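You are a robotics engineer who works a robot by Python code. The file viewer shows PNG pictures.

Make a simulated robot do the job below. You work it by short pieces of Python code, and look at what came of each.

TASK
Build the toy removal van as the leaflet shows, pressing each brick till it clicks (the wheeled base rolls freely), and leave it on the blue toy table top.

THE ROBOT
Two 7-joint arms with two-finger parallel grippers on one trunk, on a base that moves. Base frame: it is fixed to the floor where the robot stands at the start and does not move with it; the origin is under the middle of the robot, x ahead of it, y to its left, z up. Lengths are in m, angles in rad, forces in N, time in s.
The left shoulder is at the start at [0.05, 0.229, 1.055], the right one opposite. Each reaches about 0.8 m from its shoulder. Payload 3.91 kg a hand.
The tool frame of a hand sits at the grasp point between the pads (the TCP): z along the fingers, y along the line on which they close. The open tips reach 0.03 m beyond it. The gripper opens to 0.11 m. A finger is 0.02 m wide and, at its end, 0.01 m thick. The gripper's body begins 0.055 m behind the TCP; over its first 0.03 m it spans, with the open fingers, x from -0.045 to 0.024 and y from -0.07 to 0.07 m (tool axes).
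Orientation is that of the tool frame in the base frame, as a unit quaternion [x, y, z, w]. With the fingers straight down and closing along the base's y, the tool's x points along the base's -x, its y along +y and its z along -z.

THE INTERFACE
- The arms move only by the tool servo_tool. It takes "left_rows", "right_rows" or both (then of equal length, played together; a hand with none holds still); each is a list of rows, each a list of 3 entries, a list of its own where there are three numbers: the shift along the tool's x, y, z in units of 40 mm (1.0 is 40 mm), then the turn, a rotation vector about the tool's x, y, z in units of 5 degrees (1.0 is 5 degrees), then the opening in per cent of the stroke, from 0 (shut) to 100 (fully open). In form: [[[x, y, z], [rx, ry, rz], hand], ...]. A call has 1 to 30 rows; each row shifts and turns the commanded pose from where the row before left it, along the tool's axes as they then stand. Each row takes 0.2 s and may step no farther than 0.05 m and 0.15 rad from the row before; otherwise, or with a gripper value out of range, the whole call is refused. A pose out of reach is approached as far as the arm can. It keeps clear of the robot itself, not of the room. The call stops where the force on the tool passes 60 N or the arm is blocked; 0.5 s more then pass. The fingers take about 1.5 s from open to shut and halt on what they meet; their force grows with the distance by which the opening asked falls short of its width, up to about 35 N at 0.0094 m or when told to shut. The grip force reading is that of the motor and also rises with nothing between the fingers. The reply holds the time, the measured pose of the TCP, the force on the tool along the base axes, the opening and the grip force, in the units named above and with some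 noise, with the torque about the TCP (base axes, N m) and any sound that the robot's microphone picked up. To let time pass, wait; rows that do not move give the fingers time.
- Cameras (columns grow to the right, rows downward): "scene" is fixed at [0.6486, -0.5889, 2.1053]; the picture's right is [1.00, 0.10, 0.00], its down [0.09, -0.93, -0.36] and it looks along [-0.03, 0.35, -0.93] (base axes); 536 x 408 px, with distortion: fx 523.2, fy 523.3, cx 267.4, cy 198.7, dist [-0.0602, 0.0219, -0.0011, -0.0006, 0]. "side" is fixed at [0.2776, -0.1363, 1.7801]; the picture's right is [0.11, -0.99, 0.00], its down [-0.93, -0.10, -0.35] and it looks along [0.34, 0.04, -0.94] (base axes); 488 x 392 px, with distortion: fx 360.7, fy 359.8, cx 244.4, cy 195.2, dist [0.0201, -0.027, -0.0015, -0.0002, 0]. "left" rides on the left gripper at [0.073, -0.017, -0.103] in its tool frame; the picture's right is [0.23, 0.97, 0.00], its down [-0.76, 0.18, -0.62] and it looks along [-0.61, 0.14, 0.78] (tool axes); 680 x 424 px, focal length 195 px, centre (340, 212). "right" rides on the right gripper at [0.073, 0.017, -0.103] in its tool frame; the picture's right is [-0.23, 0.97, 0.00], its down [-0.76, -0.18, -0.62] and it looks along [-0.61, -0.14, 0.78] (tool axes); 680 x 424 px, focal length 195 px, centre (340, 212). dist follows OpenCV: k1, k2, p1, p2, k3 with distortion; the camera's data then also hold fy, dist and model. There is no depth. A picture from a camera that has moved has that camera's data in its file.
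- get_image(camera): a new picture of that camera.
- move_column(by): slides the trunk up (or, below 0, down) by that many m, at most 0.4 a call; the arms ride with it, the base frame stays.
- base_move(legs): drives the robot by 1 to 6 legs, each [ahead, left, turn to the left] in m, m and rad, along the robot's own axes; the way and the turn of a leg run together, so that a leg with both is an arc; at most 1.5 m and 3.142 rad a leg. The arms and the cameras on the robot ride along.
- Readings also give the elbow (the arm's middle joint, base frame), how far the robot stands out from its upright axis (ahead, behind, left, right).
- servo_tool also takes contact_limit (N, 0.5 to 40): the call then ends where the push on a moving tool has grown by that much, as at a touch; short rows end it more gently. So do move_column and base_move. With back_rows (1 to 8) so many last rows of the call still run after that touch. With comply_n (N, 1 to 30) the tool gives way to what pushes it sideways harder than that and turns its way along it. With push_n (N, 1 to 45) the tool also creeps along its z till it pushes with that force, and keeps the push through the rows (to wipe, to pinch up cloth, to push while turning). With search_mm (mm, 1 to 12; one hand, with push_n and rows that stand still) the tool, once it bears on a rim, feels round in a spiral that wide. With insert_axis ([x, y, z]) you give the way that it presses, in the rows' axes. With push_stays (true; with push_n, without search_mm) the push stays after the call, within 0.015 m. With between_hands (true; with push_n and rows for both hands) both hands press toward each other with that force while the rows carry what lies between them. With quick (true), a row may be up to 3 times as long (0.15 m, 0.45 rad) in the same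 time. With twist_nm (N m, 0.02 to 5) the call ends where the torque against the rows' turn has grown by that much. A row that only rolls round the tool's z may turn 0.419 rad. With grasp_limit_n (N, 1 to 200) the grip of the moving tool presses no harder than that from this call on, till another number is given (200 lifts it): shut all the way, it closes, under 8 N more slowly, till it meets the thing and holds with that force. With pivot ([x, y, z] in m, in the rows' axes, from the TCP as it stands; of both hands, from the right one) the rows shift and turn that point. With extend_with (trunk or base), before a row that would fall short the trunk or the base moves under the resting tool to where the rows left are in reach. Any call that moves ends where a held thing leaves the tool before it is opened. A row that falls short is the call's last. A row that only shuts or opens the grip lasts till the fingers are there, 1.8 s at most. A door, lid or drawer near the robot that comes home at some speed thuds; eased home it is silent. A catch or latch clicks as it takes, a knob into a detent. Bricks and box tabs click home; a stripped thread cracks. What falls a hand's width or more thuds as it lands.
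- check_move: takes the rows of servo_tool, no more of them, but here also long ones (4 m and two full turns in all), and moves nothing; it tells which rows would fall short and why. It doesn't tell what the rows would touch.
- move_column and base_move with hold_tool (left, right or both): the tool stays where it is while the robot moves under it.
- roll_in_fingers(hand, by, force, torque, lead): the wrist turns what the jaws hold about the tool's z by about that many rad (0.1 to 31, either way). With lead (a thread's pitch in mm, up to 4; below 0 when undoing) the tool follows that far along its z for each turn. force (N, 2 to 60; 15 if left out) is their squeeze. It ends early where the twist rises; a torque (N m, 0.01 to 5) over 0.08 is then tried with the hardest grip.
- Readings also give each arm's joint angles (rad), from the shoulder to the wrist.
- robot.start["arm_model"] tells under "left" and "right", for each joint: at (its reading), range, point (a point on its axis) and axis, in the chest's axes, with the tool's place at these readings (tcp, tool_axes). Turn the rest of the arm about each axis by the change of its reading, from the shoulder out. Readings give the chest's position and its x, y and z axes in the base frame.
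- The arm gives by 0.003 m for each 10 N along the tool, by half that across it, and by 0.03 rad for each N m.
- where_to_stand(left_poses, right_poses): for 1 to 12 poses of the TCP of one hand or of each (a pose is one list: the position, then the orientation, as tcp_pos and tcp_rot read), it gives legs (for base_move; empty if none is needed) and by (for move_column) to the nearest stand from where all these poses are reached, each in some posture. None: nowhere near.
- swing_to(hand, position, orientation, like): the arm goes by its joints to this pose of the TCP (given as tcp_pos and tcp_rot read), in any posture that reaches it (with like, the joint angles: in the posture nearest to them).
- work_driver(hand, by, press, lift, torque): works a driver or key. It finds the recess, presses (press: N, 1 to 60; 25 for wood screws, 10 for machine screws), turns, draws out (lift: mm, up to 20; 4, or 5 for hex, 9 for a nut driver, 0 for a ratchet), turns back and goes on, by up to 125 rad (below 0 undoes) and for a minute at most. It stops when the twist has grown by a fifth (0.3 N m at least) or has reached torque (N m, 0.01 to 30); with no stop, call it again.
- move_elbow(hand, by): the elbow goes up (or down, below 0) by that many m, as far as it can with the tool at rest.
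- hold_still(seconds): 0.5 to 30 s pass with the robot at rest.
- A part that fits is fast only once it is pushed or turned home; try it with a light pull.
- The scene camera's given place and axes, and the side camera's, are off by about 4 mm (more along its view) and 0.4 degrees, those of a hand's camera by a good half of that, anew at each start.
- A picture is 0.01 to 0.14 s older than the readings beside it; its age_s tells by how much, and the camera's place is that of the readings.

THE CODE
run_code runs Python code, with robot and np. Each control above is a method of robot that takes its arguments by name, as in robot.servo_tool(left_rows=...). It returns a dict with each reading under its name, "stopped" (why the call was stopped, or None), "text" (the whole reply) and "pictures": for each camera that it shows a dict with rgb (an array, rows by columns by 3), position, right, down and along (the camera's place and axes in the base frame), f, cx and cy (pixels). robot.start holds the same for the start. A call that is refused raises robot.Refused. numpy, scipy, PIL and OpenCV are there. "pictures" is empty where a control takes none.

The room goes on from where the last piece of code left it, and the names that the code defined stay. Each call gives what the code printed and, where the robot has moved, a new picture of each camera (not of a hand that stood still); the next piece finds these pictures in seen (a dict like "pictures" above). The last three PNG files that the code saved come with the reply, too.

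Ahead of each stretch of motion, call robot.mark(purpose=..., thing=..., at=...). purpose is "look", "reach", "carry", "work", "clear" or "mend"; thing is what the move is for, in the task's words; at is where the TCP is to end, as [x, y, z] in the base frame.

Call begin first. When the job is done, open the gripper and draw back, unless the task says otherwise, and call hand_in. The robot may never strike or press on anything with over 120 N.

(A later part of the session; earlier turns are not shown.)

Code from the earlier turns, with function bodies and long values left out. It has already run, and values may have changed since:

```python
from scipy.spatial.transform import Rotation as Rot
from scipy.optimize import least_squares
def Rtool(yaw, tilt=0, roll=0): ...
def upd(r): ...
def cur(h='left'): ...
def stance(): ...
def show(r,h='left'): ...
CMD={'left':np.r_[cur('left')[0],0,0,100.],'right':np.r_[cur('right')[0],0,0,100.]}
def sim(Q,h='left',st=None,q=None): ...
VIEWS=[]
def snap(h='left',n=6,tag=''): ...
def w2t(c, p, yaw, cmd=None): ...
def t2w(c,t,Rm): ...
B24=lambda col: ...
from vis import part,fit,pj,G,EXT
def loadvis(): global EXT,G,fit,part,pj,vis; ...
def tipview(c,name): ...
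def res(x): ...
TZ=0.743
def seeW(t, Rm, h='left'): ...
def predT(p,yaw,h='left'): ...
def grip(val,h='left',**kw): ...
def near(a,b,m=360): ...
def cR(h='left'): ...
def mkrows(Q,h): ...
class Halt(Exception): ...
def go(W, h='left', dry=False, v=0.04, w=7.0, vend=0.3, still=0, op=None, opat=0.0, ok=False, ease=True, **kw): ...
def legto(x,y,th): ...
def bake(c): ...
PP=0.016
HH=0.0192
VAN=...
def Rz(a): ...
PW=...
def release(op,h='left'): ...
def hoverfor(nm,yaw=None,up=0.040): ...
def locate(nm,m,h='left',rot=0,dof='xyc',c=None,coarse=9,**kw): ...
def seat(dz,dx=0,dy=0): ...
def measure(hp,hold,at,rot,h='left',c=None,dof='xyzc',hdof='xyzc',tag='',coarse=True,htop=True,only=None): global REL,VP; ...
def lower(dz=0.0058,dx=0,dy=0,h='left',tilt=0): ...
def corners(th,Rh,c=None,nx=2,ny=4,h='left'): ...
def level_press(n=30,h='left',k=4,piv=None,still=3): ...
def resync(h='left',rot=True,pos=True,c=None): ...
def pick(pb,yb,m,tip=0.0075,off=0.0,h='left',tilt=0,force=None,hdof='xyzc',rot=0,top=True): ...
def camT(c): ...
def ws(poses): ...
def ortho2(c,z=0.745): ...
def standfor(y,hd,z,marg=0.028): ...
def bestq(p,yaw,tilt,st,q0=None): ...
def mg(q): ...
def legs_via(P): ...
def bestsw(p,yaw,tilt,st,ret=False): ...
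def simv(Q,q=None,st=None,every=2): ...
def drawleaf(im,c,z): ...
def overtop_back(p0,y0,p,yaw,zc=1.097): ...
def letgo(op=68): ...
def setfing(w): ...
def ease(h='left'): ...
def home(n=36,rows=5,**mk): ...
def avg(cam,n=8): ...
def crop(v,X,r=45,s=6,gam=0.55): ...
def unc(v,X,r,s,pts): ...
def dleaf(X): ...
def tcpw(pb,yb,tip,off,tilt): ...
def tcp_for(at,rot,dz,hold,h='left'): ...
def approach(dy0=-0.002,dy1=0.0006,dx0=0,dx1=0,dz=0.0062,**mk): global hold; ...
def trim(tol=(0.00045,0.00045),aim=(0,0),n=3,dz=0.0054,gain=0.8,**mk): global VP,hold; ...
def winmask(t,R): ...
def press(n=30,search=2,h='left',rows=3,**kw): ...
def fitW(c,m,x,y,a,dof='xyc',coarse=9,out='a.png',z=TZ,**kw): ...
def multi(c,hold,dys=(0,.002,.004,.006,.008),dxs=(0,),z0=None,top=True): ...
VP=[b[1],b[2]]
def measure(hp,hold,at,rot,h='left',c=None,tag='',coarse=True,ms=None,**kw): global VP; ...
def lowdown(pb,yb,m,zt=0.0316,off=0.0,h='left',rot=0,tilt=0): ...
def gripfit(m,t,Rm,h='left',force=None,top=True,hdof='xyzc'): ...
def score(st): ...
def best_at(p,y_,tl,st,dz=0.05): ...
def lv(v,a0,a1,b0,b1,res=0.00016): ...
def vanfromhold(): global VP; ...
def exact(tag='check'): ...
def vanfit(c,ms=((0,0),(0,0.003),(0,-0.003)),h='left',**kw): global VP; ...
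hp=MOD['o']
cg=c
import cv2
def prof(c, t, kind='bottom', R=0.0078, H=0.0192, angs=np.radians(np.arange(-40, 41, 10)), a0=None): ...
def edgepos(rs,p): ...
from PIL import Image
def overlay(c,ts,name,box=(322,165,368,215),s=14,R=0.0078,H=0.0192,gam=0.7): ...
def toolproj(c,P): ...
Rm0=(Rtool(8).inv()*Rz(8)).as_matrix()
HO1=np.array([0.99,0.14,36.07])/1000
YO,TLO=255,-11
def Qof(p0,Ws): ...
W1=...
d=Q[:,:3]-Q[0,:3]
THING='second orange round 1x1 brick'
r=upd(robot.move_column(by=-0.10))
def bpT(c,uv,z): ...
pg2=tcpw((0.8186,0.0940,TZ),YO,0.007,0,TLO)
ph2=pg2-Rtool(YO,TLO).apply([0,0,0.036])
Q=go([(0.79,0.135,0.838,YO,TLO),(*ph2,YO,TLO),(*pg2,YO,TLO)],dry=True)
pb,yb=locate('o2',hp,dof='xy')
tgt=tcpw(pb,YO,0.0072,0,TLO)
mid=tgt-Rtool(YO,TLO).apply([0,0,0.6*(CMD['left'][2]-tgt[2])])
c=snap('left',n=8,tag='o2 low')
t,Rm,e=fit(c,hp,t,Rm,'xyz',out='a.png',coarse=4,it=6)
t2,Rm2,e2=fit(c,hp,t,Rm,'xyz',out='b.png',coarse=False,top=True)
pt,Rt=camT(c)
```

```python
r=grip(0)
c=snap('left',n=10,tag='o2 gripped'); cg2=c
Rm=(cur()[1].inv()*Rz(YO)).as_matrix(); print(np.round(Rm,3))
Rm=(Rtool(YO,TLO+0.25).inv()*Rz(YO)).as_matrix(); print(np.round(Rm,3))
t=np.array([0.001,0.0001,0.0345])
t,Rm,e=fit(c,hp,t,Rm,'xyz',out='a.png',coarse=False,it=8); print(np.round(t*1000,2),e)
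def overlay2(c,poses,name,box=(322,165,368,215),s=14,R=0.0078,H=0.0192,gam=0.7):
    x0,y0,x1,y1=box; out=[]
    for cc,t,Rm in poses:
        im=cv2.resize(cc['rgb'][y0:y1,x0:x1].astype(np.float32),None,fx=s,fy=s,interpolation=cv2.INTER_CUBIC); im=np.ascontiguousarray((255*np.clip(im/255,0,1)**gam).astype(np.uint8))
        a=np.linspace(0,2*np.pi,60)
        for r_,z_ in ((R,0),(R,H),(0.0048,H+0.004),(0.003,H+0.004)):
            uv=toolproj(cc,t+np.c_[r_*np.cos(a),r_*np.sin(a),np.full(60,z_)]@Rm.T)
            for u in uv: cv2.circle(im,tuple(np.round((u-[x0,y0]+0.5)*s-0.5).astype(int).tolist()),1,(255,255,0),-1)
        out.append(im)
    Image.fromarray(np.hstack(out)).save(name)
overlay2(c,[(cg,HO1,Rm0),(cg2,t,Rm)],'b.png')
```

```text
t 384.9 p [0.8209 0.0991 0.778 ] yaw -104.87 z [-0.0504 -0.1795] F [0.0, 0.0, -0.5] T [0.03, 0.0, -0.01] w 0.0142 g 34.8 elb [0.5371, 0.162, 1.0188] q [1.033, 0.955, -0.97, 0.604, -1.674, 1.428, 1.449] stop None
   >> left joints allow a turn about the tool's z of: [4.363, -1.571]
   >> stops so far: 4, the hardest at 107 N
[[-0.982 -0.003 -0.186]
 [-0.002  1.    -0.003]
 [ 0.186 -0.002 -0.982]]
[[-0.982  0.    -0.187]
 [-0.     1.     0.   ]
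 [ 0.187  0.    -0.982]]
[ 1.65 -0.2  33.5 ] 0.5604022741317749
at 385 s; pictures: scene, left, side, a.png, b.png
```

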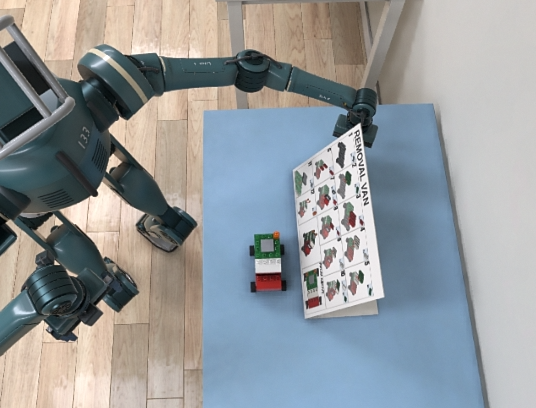

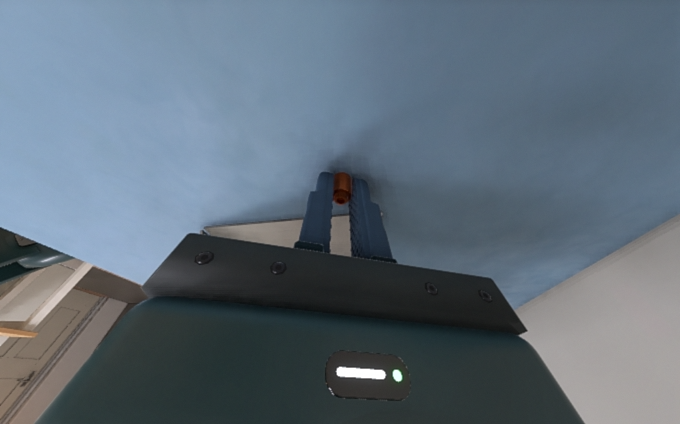

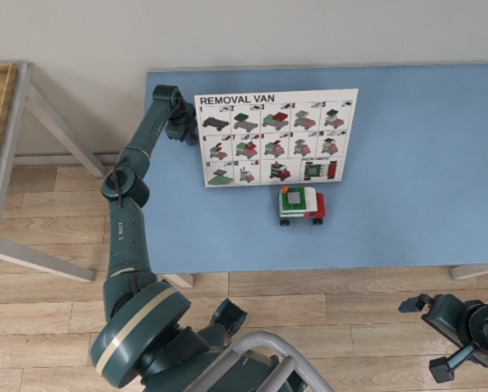

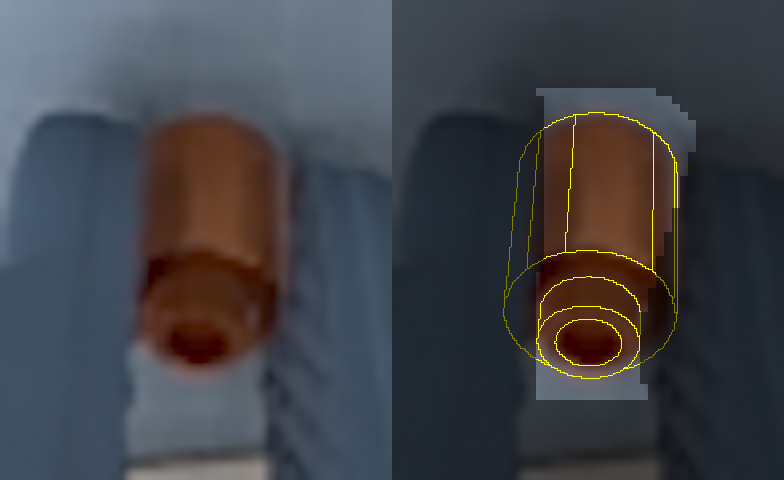

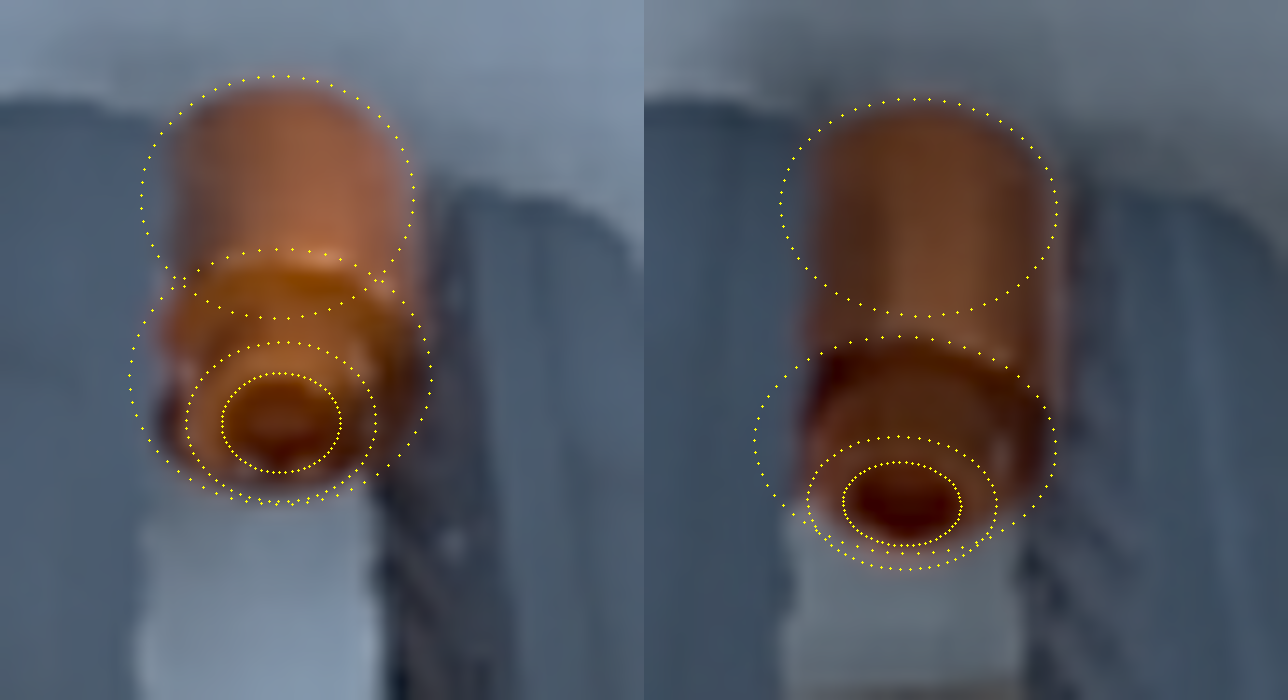

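```python
hold=(np.array([1.2,0.14,34.6])/1000,(Rtool(YO,TLO+0.25).inv()*Rz(YO)).as_matrix())
at=(-1.5*PP,3.5*PP,4*HH+0.0064); rot=0
VP[0]=np.array([0.6225,-0.2655,0.7768])
pv,yv=seat(0.017,0,-0.0005); yv=near(yv,8); print(pv,yv)
p0=CMD['left'].copy(); up=p0[:3]-Rtool(YO,TLO).apply([0,0,0.035])
W3=[(*up,YO,TLO),(0.745,0.165,0.845,YO-12,TLO),(0.64,0.135,0.87,185,TLO),(0.585,0.03,0.90,105,TLO),(0.58,-0.12,0.922,35,TLO),(*(pv+[0,0.004,0.006]),yv,TLO),(*pv,yv,TLO)]
Q=go(W3,dry=True,w=8.3); q=simv(Q,every=4)
rows=mkrows(np.vstack([Q[:-1:2],Q[-1:]]),'left'); print(len(rows)); print(robot.check_move(left_rows=rows)['text'])
print(np.round(Q[-7:],4))
```

```text
[ 0.58549985 -0.21488881  0.91119327] 8.178488974772506
34 rows; model (np.float64(0.042), 1, np.float64(0.0), array([ 1.18,  0.67, -1.1 ,  1.84, -2.02,  1.89, -1.41]))
0 [8.22e-01 1.00e-01 7.74e-01 2.55e+02] q [ 1.05  0.93 -0.97  0.54 -1.68  1.43  1.41] elb [0.537 0.154 1.018] cl 0.044 e 0.0000
4 [7.51000e-01 1.64000e-01 8.43000e-01 2.44491e+02] q [ 0.84  1.37 -0.91  1.13 -1.48  1.49  1.42] elb [0.477 0.268 1.065] cl 0.066 e 0.0000
8 [6.74000e-01 1.53000e-01 8.62000e-01 2.11615e+02] q [ 0.74  1.59 -0.94  1.53 -1.38  1.46  1.06] elb [0.441 0.303 1.108] cl 0.060 e 0.0000
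12 [6.34000e-01 1.30000e-01 8.73000e-01 1.78714e+02] q [ 0.74  1.63 -0.93  1.74 -1.44  1.53  0.68] elb [0.435 0.307 1.116] cl 0.085 e 0.0000
16 [6.04000e-01 9.30000e-02 8.85000e-01 1.45812e+02] q [ 0.77  1.58 -0.89  1.93 -1.54  1.64  0.34] elb [0.443 0.302 1.107] cl 0.067 e 0.0000
20 [5.8700e-01 4.3000e-02 8.9700e-01 1.1291e+02] q [ 0.83  1.43 -0.85  2.06 -1.66  1.79  0.01] elb [0.468 0.279 1.078] cl 0.090 e 0.0000
24 [ 5.8200e-01 -1.5000e-02  9.1000e-01  8.0008e+01] q [ 0.92  1.23 -0.87  2.11 -1.78  1.93 -0.38] elb [0.5   0.236 1.046] cl 0.099 e 0.0000
28 [ 0.58  -0.088  0.921 47.106] q [ 1.05  1.   -0.94  2.08 -1.88  1.99 -0.81] elb [0.531 0.174 1.027] cl 0.128 e 0.0000
32 [ 0.584 -0.177  0.921 14.447] q [ 1.15  0.77 -1.05  1.94 -1.97  1.93 -1.31] elb [0.551 0.102 1.021] cl 0.156 e 0.0000
34 [ 0.585 -0.215  0.911  8.178] q [ 1.18  0.67 -1.1   1.84 -2.02  1.89 -1.41] elb [0.554 0.07  1.018] cl 0.158 e 0.0000
17
every row is in reach
[[  0.5802  -0.0884   0.9208  47.106  -11.       0.    ]
 [  0.58    -0.1096   0.9219  38.8805 -11.       0.    ]
 [  0.5803  -0.1314   0.922   30.6558 -11.       0.    ]
 [  0.5818  -0.1531   0.9216  22.4295 -11.       0.    ]
 [  0.5837  -0.1768   0.9206  14.4472 -11.       0.    ]
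 [  0.5853  -0.2015   0.9185   8.8385 -11.       0.    ]
 [  0.5855  -0.2149   0.9112   8.1785 -11.       0.    ]]
at 385 s; pictures: scene, side
```

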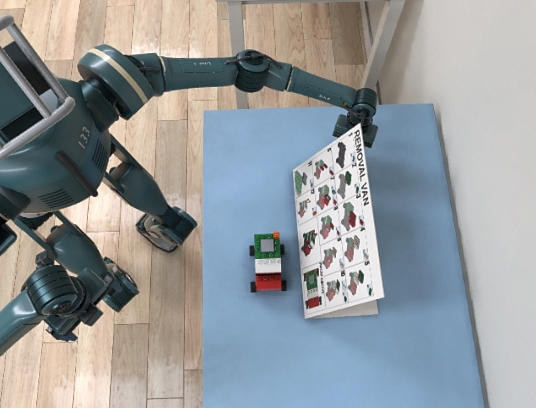

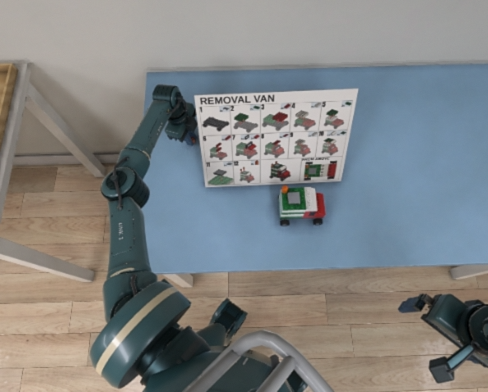

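```python
robot.mark(purpose='carry',thing=THING,at=list(pv))
go(W3,w=8.3)
c=snap('left',n=8,tag='o2 above')
hold=measure(hp,hold,at,rot,c=c,hdof='',coarse=6,ms=[(0,0),(0,0.003),(0,-0.003)])
overlay2(c,[(cg2,*hold),(c,*hold)],'a.png')
```

```text
t 392.6 p [ 0.5849 -0.2184  0.9136] yaw 8.45 z [0.187  0.0357] F [-0.3, -0.6, 0.0] T [0.03, 0.06, 0.0] w 0.0142 g 34.7 elb [0.5656, 0.0736, 1.0673] q [1.396, 0.705, -1.368, 1.833, -1.862, 1.747, -1.328] stop None
   >> left joints allow a turn about the tool's z of: [1.571, -4.363]
   >> stops so far: 4, the hardest at 107 N
   err mm [-0.6  -3.51  2.41] rot [0.45 0.1  0.27]
starts [0.99, 0.86, 1.0] van moved [-1.22  3.54  0.02]
van [ 0.6213 -0.262   0.7768] [8.34 0.   0.  ] moved [-0.01  0.01  0.  ] e 0.86
held [ 1.2   0.14 34.6 ] e 0.00  off its seat (van axes, mm) [ 0.86 -4.12 16.97] angles [-0.17 -0.25 -0.  ]
at 393 s; pictures: scene, left, side, b.png, a.png
```

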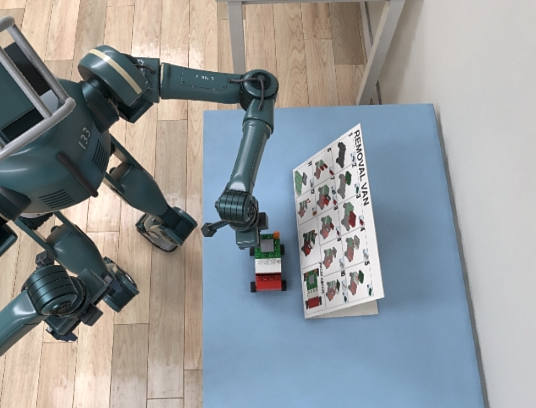

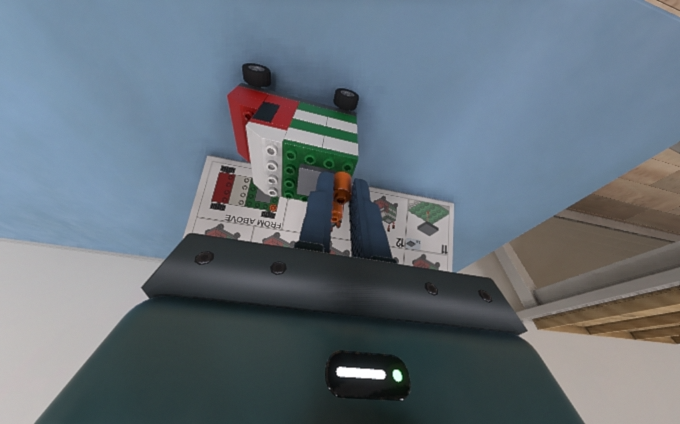

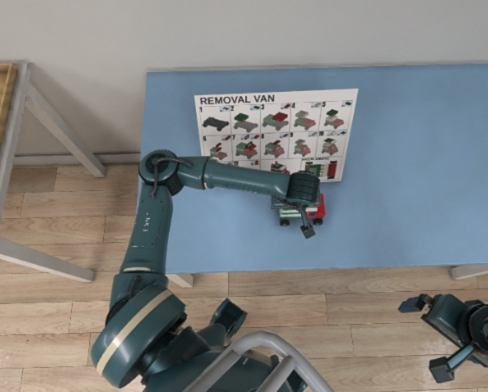

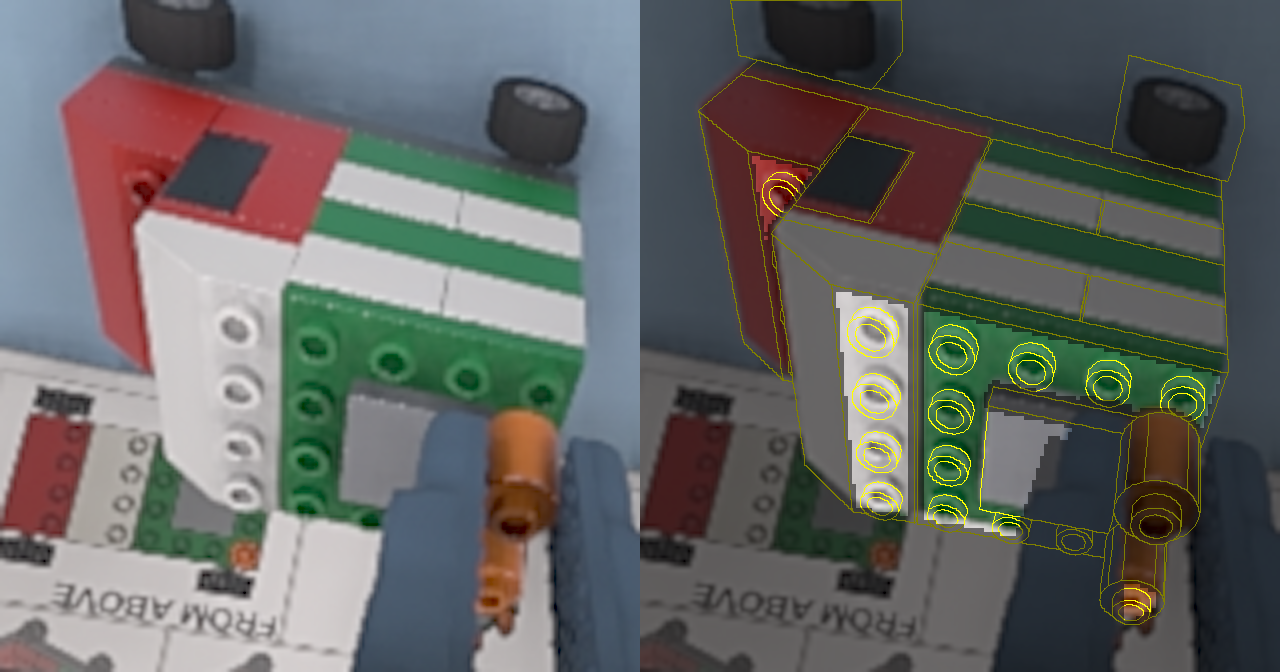

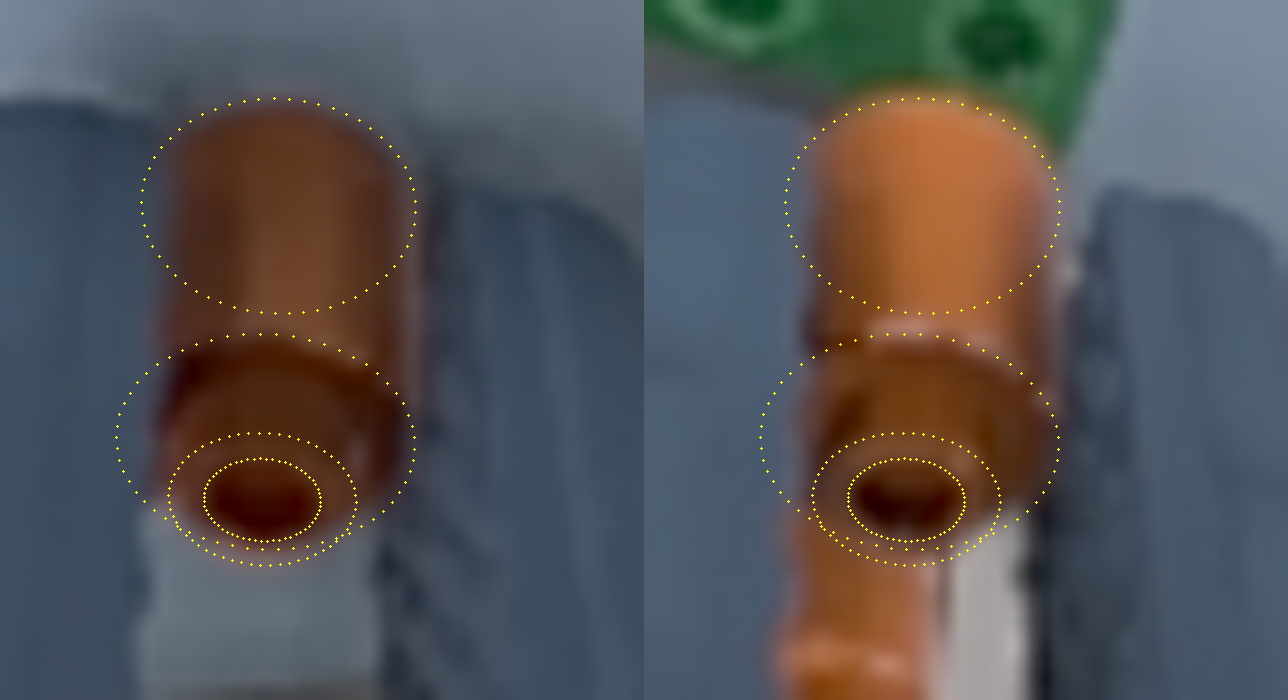

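```python
def vfit(c,starts,dof='xyzc',V=None,out='b.png',quiet=False):
    global VP,REL
    V=V or VAN[:-1]; fr=[(hp,*hold)]; res=[]
    for d in starts:
        tv,Rv=predT(VP[0]+Rz(VP[1]).apply(np.array(d)/1000),VP[1])
        tv,Rv,e=fit(c,V,tv,Rv,'xy',front=fr,coarse=False,top=True,fg=False,it=5)
        tv,Rv,e=fit(c,V,tv,Rv,dof,front=fr,coarse=False,top=True,fg=False,it=10)
        rel=Rv.T@(hold[0]-tv)-np.array(at); res.append((e,tv,Rv))
        if not quiet: print(d,'e %.2f'%e,np.round(rel*1000,2),np.round(seeW(tv,Rv,'left')[1],2))
    e,tv,Rv=min(res,key=lambda a:a[0])
    tv,Rv,e=fit(c,V,tv,Rv,dof,front=fr,coarse=False,top=True,out=out)
    p,a=seeW(tv,Rv,'left'); VP=[p,a[0]]; REL=Rv.T@(hold[0]-tv)-np.array(at)
    print('van',np.round(p,4),np.round(a,2),'e %.2f'%e,'REL',np.round(REL*1000,2),'brick vs van',np.round(Rot.from_matrix(Rv.T@hold[1]).as_euler('ZYX',degrees=True),2)); return tv,Rv
tv,Rv=vfit(c,[(0,0,0),(-1.5,0,0),(1.5,0,0),(0,0,-2.5),(2,0,-2.5),(-2,0,2)])
```

```text
(0, 0, 0) e 0.86 [ 0.88 -4.14 16.97] [8.34 0.   0.  ]
(-1.5, 0, 0) e 0.48 [ 0.62 -4.04 20.11] [8.15 0.   0.  ]
(1.5, 0, 0) e 0.86 [ 0.89 -4.14 16.97] [8.35 0.   0.  ]
(0, 0, -2.5) e 0.47 [ 0.52 -4.04 20.22] [8.15 0.   0.  ]
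(2, 0, -2.5) e 0.83 [ 0.89 -4.01 17.99] [8.52 0.   0.  ]
(-2, 0, 2) e 0.86 [ 0.88 -4.12 17.01] [8.36 0.   0.  ]
van [ 0.6215 -0.2621  0.7736] [8.16 0.   0.  ] e 0.47 REL [ 0.52 -4.04 20.22] brick vs van [ 0.02 -0.25 -0.  ]
at 393 s; pictures: b.png
```

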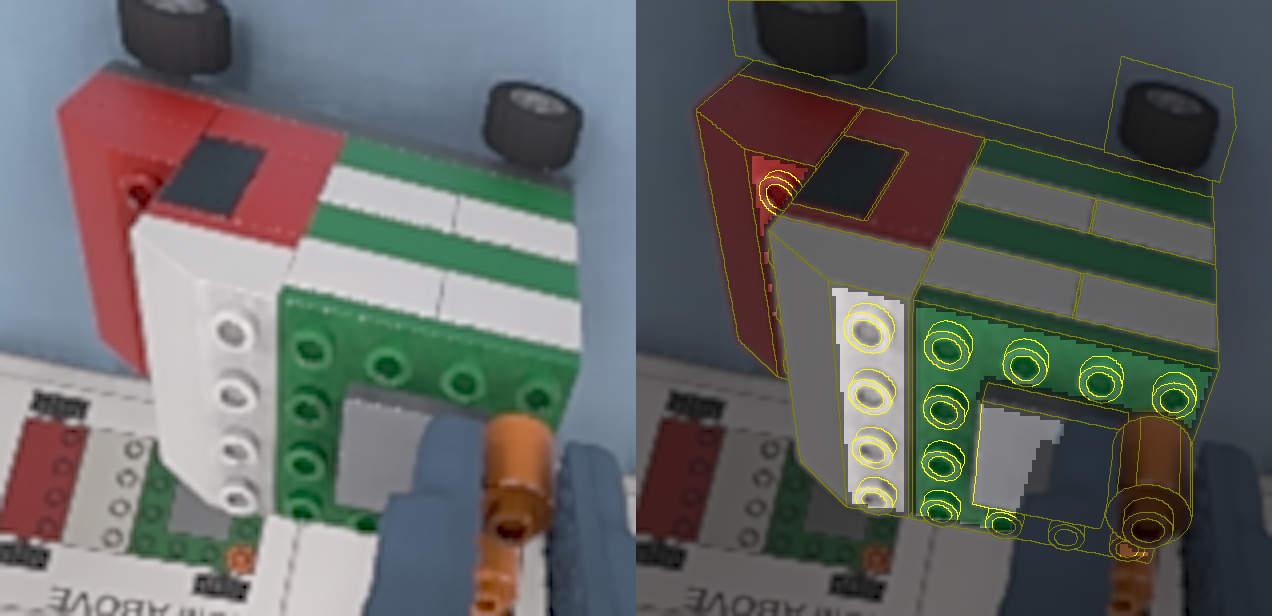

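```python
ST6=[(0,0,0),(0,0,2),(0,0,-2),(0,-2,0),(0,-2,2),(0,2,0)]
p1,yaw=seat(0.011,0,-0.002); p2,_=seat(0.0072,0,-0.0012); yaw=CMD['left'][3]
robot.mark(purpose='carry',thing=THING,at=list(p2))
go([(*p1,yaw,TLO),(*p2,yaw,TLO)],v=0.003,contact_limit=4,ease=False)
c=snap('left',n=8,tag='o2 low over stud')
tv,Rv=vfit(c,ST6)
```

```text
t 393.9 p [ 0.5862 -0.2142  0.8996] yaw 8.67 z [0.189  0.0342] F [-0.8, 0.1, -0.9] T [-0.02, 0.02, -0.02] w 0.0142 g 35.8 elb [0.5652, 0.0781, 1.0622] q [1.372, 0.719, -1.381, 1.838, -1.887, 1.719, -1.332] stop None
   >> left joints allow a turn about the tool's z of: [1.571, -4.363]
   >> stops so far: 4, the hardest at 107 N
   err mm [ 1.62 -2.05  1.43] rot [ 0.32 -0.02  0.49]
(0, 0, 0) e 0.47 [ 2.05 -0.5   7.08] [7.95 0.   0.  ]
(0, 0, 2) e 0.89 [ 2.1  -0.74  3.75] [7.8 0.  0. ]
(0, 0, -2) e 0.47 [ 2.01 -0.5   7.14] [7.95 0.   0.  ]
(0, -2, 0) e 0.47 [ 1.92 -0.49  7.14] [7.92 0.   0.  ]
(0, -2, 2) e 0.89 [ 2.37 -0.78  3.52] [7.87 0.   0.  ]
(0, 2, 0) e 0.98 [ 0.92 -2.05  8.56] [9.06 0.   0.  ]
van [ 0.6193 -0.2632  0.7737] [7.95 0.   0.  ] e 0.47 REL [ 2.05 -0.51  7.08] brick vs van [ 0.23 -0.25 -0.  ]
at 394 s; pictures: scene, left, side, b.png
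```

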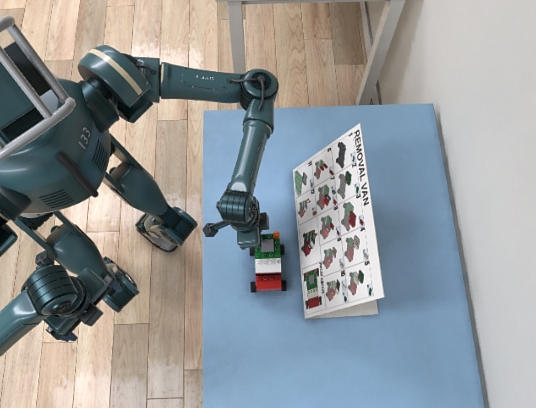

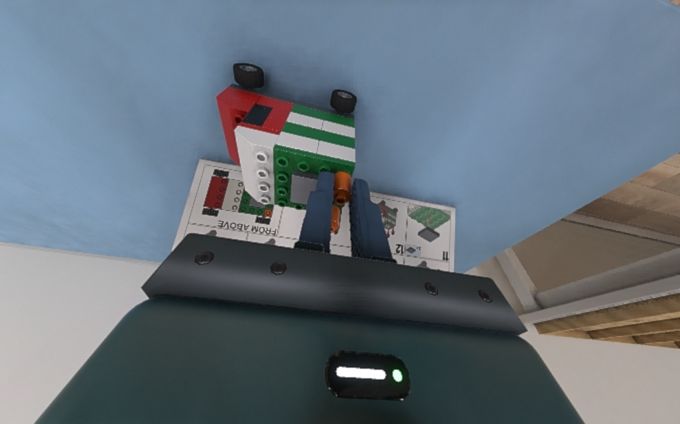

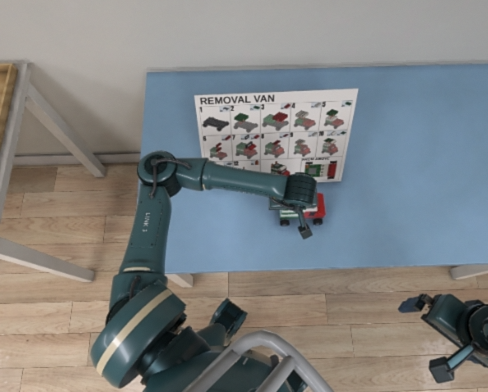

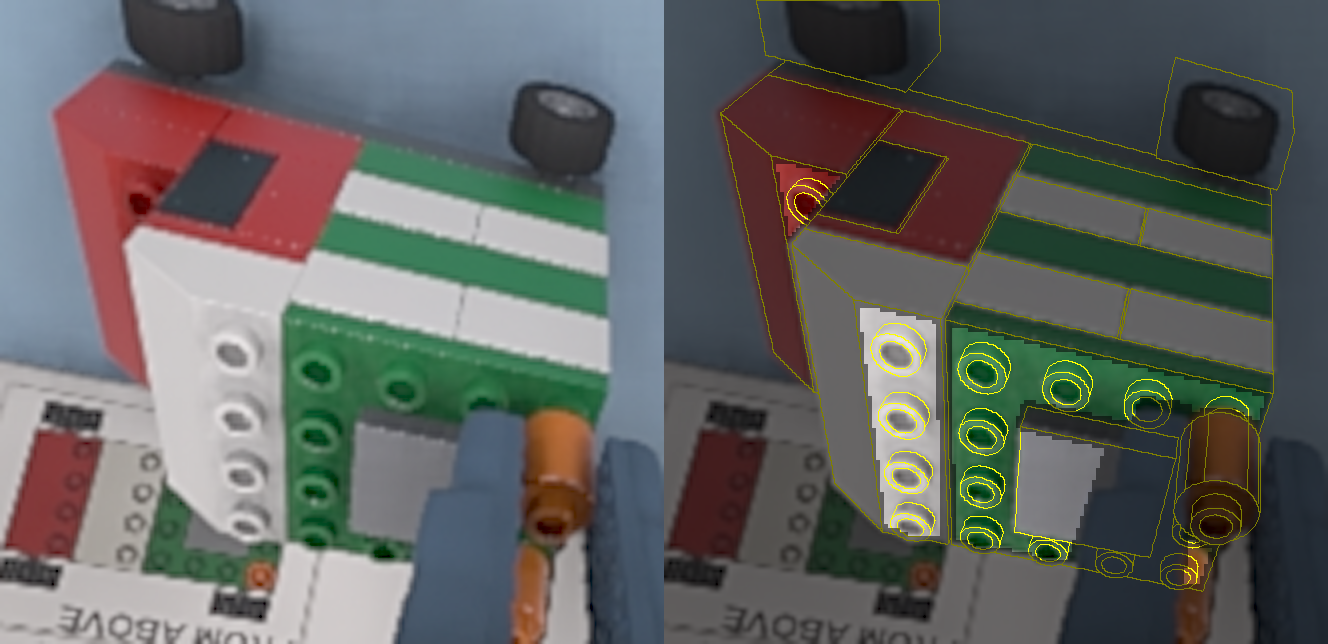

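```python
def nudge(dz=0.0054,gain=0.8,aim=(0,0),tag='o2 trim',purpose='carry'):
    e=np.array([aim[0]-REL[0],aim[1]-REL[1],dz-REL[2]]); e[:2]*=gain; e[2]=e[2]*0.75 if abs(e[2])>0.0005 else 0
    p=CMD['left'][:3]+Rz(VP[1]).apply(e)
    robot.mark(purpose=purpose,thing=THING,at=list(p))
    go([(*p,CMD['left'][3],CMD['left'][4])],v=0.002,ease=False)
    c=snap('left',n=8,tag=tag); return vfit(c,[(0,0,0),(0,0,-1.5),(0,0,1.5)],quiet=True)
nudge(0.0056)
if np.hypot(*REL[:2])>0.00045: nudge(0.0054,0.7)
```

```text
t 394.5 p [ 0.5835 -0.2147  0.8982] yaw 8.55 z [0.191  0.0342] F [0.3, 0.7, 0.0] T [0.02, 0.02, 0.03] w 0.0142 g 34.7 elb [0.5628, 0.0777, 1.0584] q [1.37, 0.717, -1.382, 1.845, -1.888, 1.721, -1.323] stop None
   >> left joints allow a turn about the tool's z of: [1.745, -4.363]
   >> stops so far: 4, the hardest at 107 N
   err mm [ 0.6  -2.73  1.14] rot [ 0.34 -0.13  0.38]
van [ 0.6205 -0.2625  0.7736] [7.81 0.   0.  ] e 0.47 REL [-0.92 -0.64  6.11] brick vs van [ 0.37 -0.25 -0.  ]
t 394.9 p [ 0.583  -0.2145  0.8991] yaw 8.55 z [0.191  0.0342] F [-0.2, 0.8, 0.6] T [0.02, 0.04, -0.01] w 0.0142 g 34.9 elb [0.5642, 0.08, 1.0606] q [1.37, 0.721, -1.382, 1.848, -1.887, 1.721, -1.323] stop None
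   >> left joints allow a turn about the tool's z of: [1.745, -4.363]
   >> stops so far: 4, the hardest at 107 N
   err mm [-0.48 -3.06  2.57] rot [ 0.34 -0.13  0.38]
van [ 0.6213 -0.2629  0.7729] [7.92 0.   0.  ] e 0.46 REL [-0.97  0.39  6.27] brick vs van [ 0.26 -0.25 -0.  ]
at 395 s; pictures: scene, side, b.png
```

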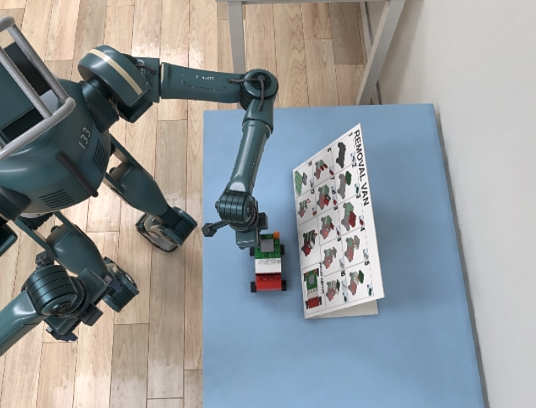

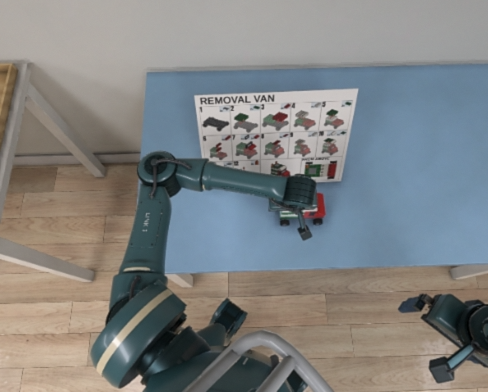

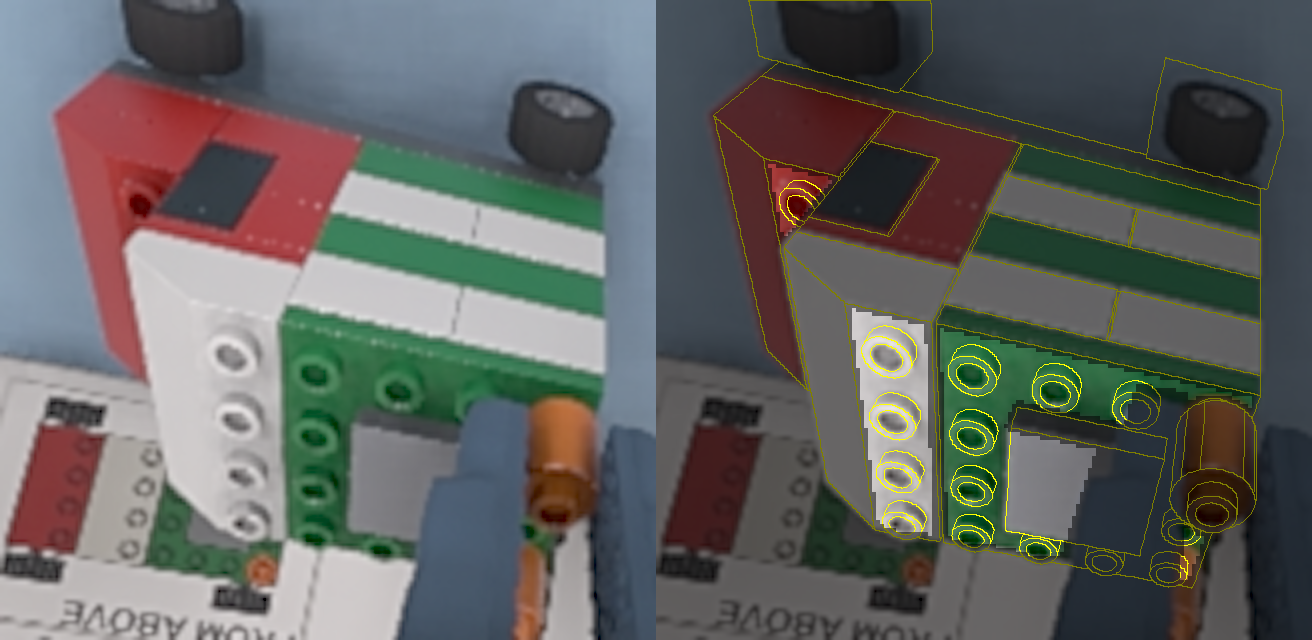

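```python
nudge(0.0049,0.55)
def home2(n=9,rows=5):
    robot.mark(purpose='work',thing=THING,at=list(cur()[0]-[0,0,REL[2]]))
    r=press(n,0,rows=rows); ck='click' in r['text']
    c=snap('left',n=8,tag='o2 pressed'); vfit(c,[(0,0,0),(0,-1.5,0),(0,0,-1.5),(0,0,1.5),(0,-1.5,1.5)],quiet=True); print('CLICK' if ck else 'no click'); return ck
if np.hypot(*REL[:2])<0.0006: ok=home2()
```

```text
t 395.3 p [ 0.5833 -0.2126  0.8979] yaw 8.56 z [0.189 0.034] F [-0.3, -0.7, -0.7] T [0.01, -0.03, 0.01] w 0.0142 g 35.1 elb [0.5648, 0.0808, 1.0607] q [1.368, 0.721, -1.384, 1.848, -1.888, 1.719, -1.323] stop None
   >> left joints allow a turn about the tool's z of: [1.745, -4.363]
   >> stops so far: 4, the hardest at 107 N
   err mm [-0.73 -1.02  2.4 ] rot [ 0.33 -0.02  0.38]
van [ 0.6215 -0.2631  0.7734] [7.99 0.   0.  ] e 0.45 REL [-0.47  0.41  4.75] brick vs van [ 0.18 -0.25 -0.  ]
at 395 s; pictures: scene, side, b.png
```

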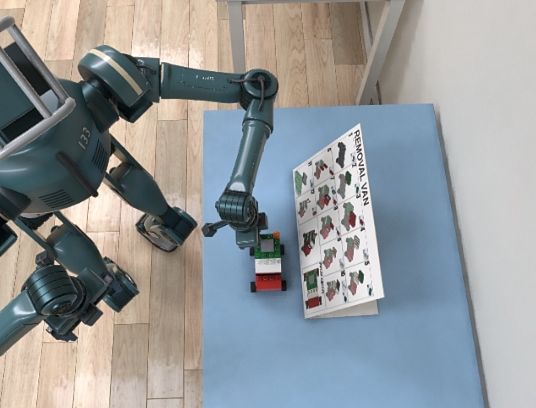

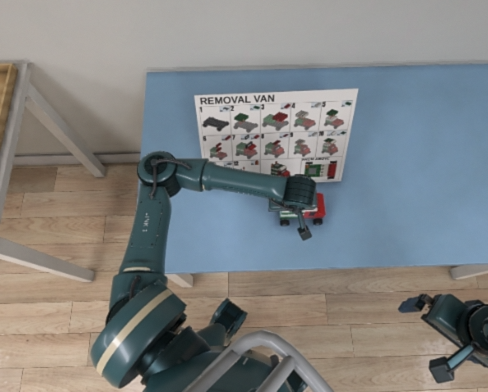

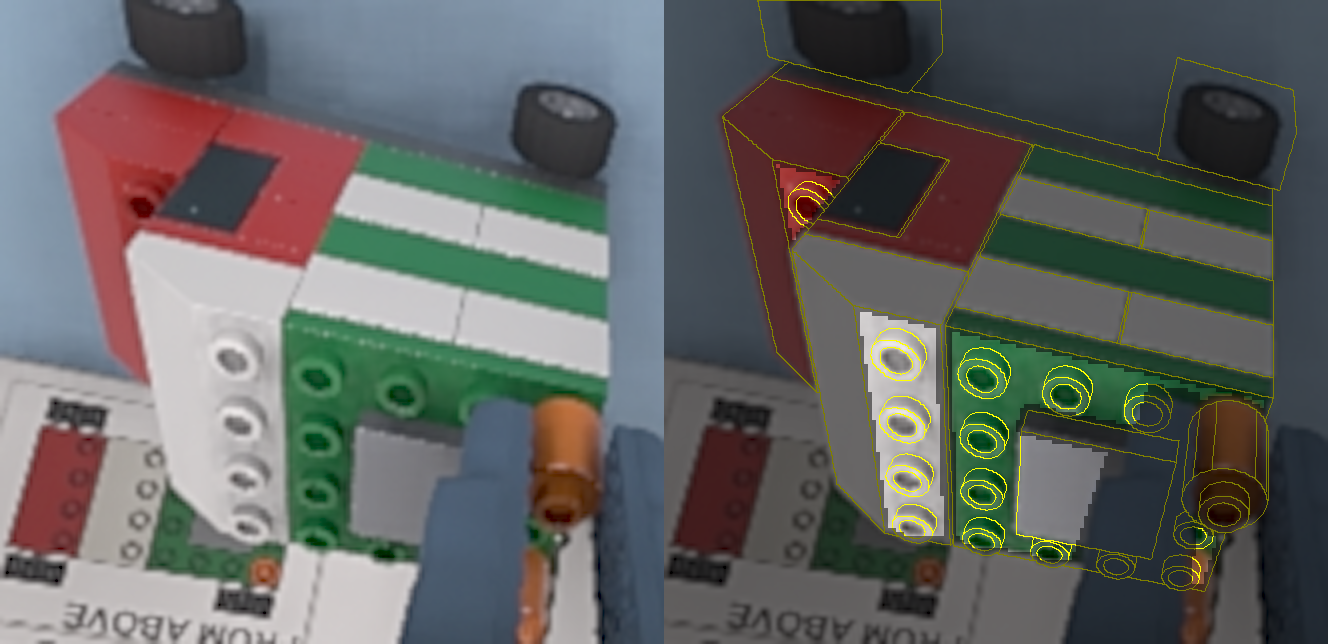

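```python
ok=home2()
```

```text
t 396.5 p [ 0.5839 -0.2155  0.8956] yaw 8.65 z [0.1953 0.0307] F [-0.4, -0.7, 9.9] T [0.02, -0.09, 0.0] w 0.0142 g 35.2 elb [0.5645, 0.0773, 1.0593] q [1.365, 0.717, -1.386, 1.847, -1.899, 1.712, -1.319] stop None
   >> left joints allow a turn about the tool's z of: [1.745, -4.363]
   >> stops so far: 4, the hardest at 107 N
   moved mm [ 0.6 -2.9 -2.3] [-0.32, -0.13, 7.92]
van [ 0.6228 -0.2653  0.7711] [7.89 0.   0.  ] e 0.46 REL [-1.41 -0.24  4.67] brick vs van [ 0.29 -0.25 -0.  ]
no click
at 397 s; pictures: scene, side, b.png
```

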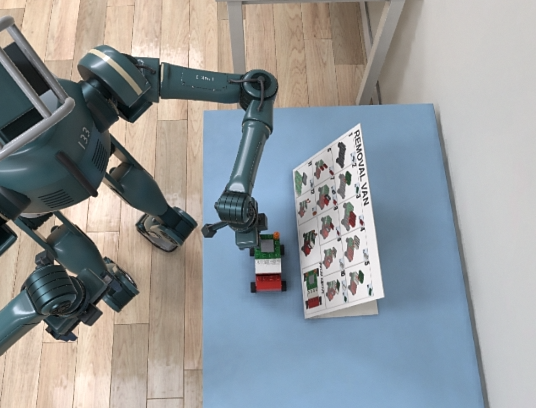

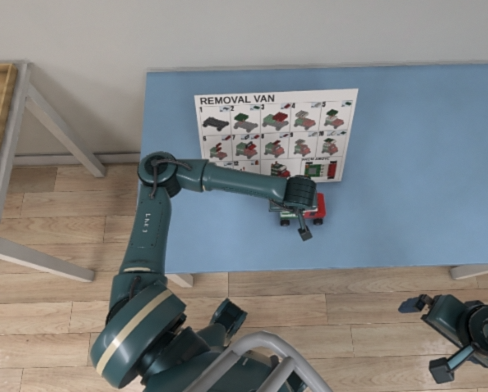

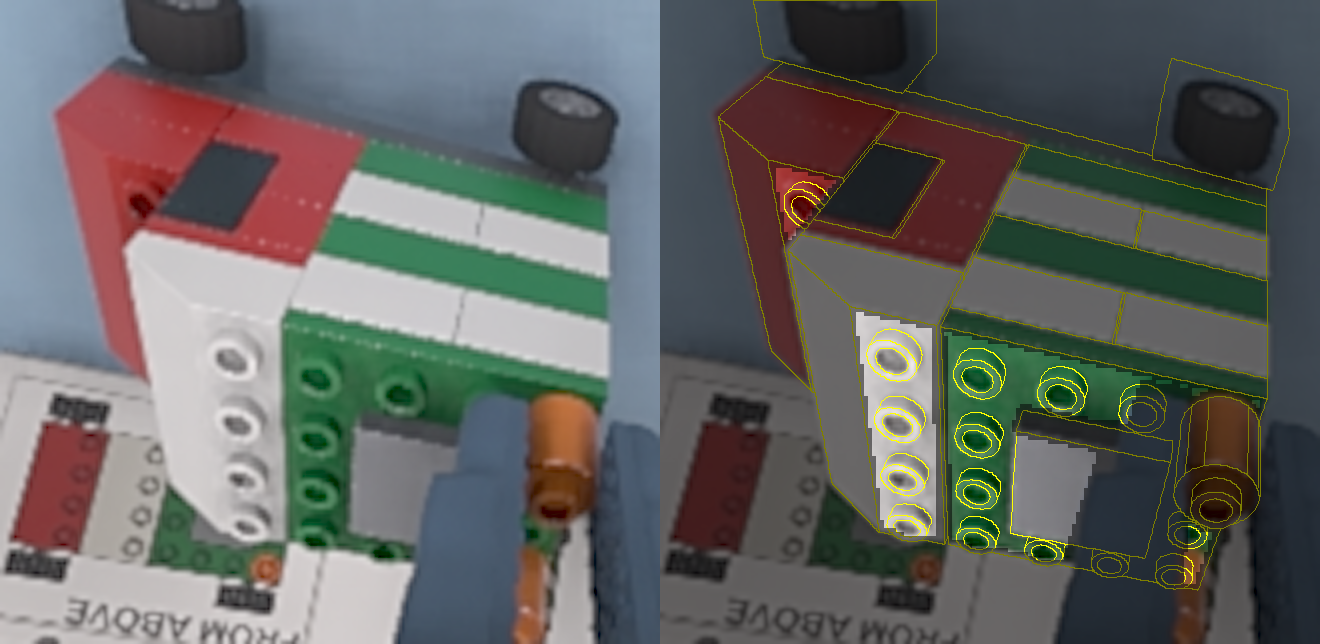

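```python
hold=(np.array([0.82,0.14,35.3])/1000,hold[1])
def slide(d,n=5,k=5,still=2,h='left'):
    p0=cur(h)[0]; s=[float(x) for x in cR(h).inv().apply(Rz(VP[1]).apply([d[0],d[1],0]))/0.04/k]
    rows=[[s,[0,0,0],float(CMD[h][5])]]*k+[[[0,0,0],[0,0,0],float(CMD[h][5])]]*still
    r=upd(robot.servo_tool(left_rows=rows,push_n=n,insert_axis=[float(x) for x in cR(h).inv().apply([0,0,-1])])); show(r,h)
    dd=cur(h)[0]-p0; print('   moved mm',np.round(dd*1000,2),r.get(h+'_mean force')); CMD[h][:3]+=dd; return r
robot.mark(purpose='work',thing=THING,at=list(cur()[0]+[0.001,0,-0.004]))
r=slide((0.0014,0),n=5)
c=snap('left',n=8,tag='o2 slid'); _=vfit(c,[(0,0,0),(0,1.5,0),(0,0,-1.5),(0,0,1.5),(0,0,3),(-1,0,3)],quiet=True)
```

```text
t 398.1 p [ 0.5844 -0.2136  0.894 ] yaw 8.54 z [0.1872 0.0319] F [-2.4, 1.0, 4.7] T [0.0, 0.03, 0.0] w 0.0142 g 35.6 elb [0.5637, 0.079, 1.0575] q [1.363, 0.721, -1.386, 1.841, -1.894, 1.71, -1.328] stop None
   >> left joints allow a turn about the tool's z of: [1.745, -4.363]
   >> stops so far: 4, the hardest at 107 N
   moved mm [ 0.5  1.9 -1.6] [-2.32, -0.09, 3.54]
van [ 0.6212 -0.2639  0.7723] [7.88 0.   0.  ] e 0.48 REL [ 1.27 -0.03  1.3 ] brick vs van [ 0.3  -0.25 -0.  ]
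at 398 s; pictures: scene, side, b.png
```

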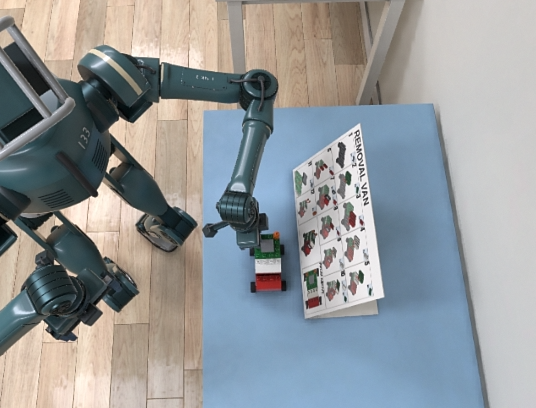

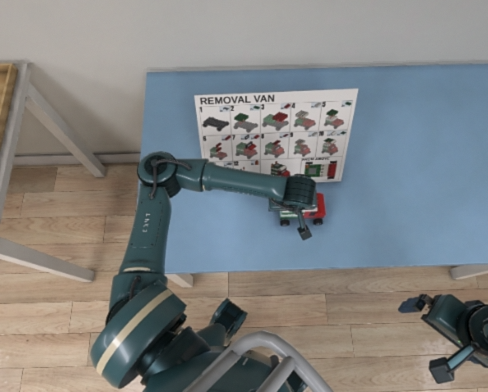

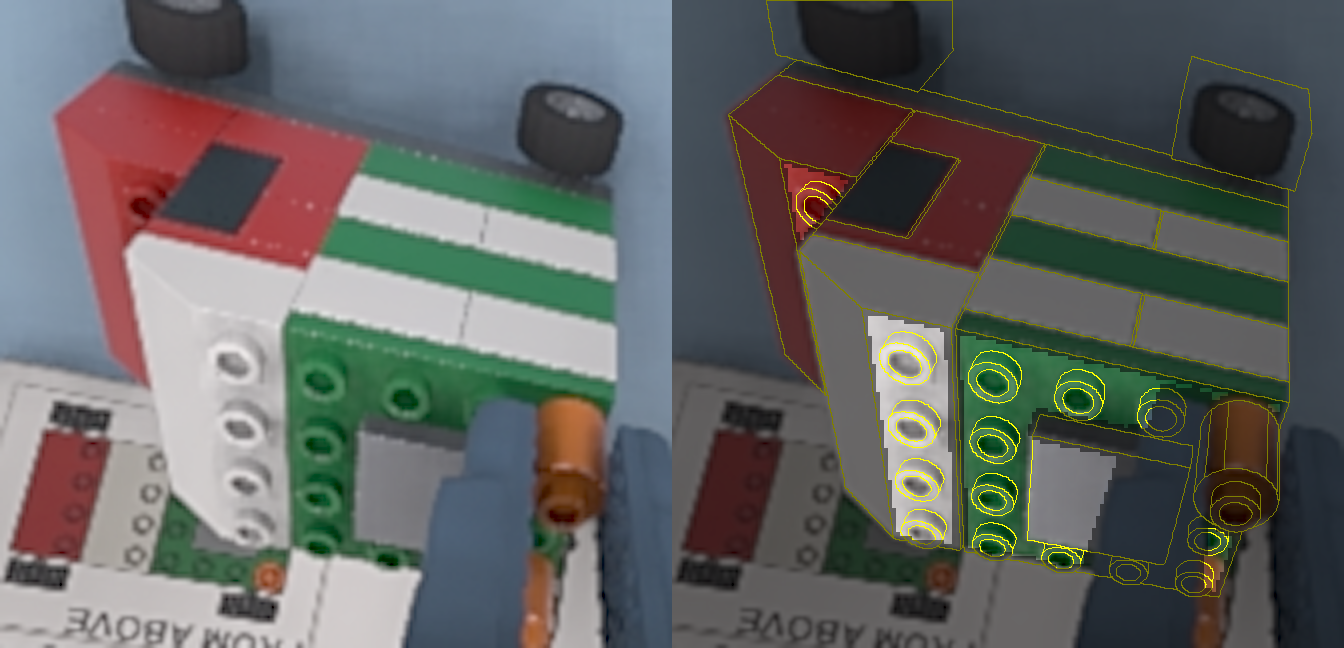

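```python
cp=[v for v in VIEWS if v['tag']=='o2 pressed'][-1]; ca=[v for v in VIEWS if v['tag']=='o2 trim'][-1]
overlay2(c,[(ca,*hold),(cp,*hold),(c,*hold)],'a.png',box=(324,162,364,212),s=11)
fr=[(hp,*hold)]
tv,Rv=predT(VP[0],VP[1])
t_,R_,e=fit(c,VAN[:-1],tv,Rv,'xyzabc',front=fr,coarse=False,top=True); pt,Rt=camT(c)
print(np.round((R_.T@(hold[0]-t_)-np.array(at))*1000,2),np.round(Rot.from_matrix(R_.T@hold[1]).as_euler('ZYX',degrees=True),2),np.round((Rt*Rot.from_matrix(R_)).as_euler('ZYX',degrees=True),2),e)
```

```text
[ 1.24 -0.03  1.34] [ 0.32 -0.26  0.04] [ 8.09 -0.01  0.38] 0.48341888189315796
at 398 s; pictures: a.png
```

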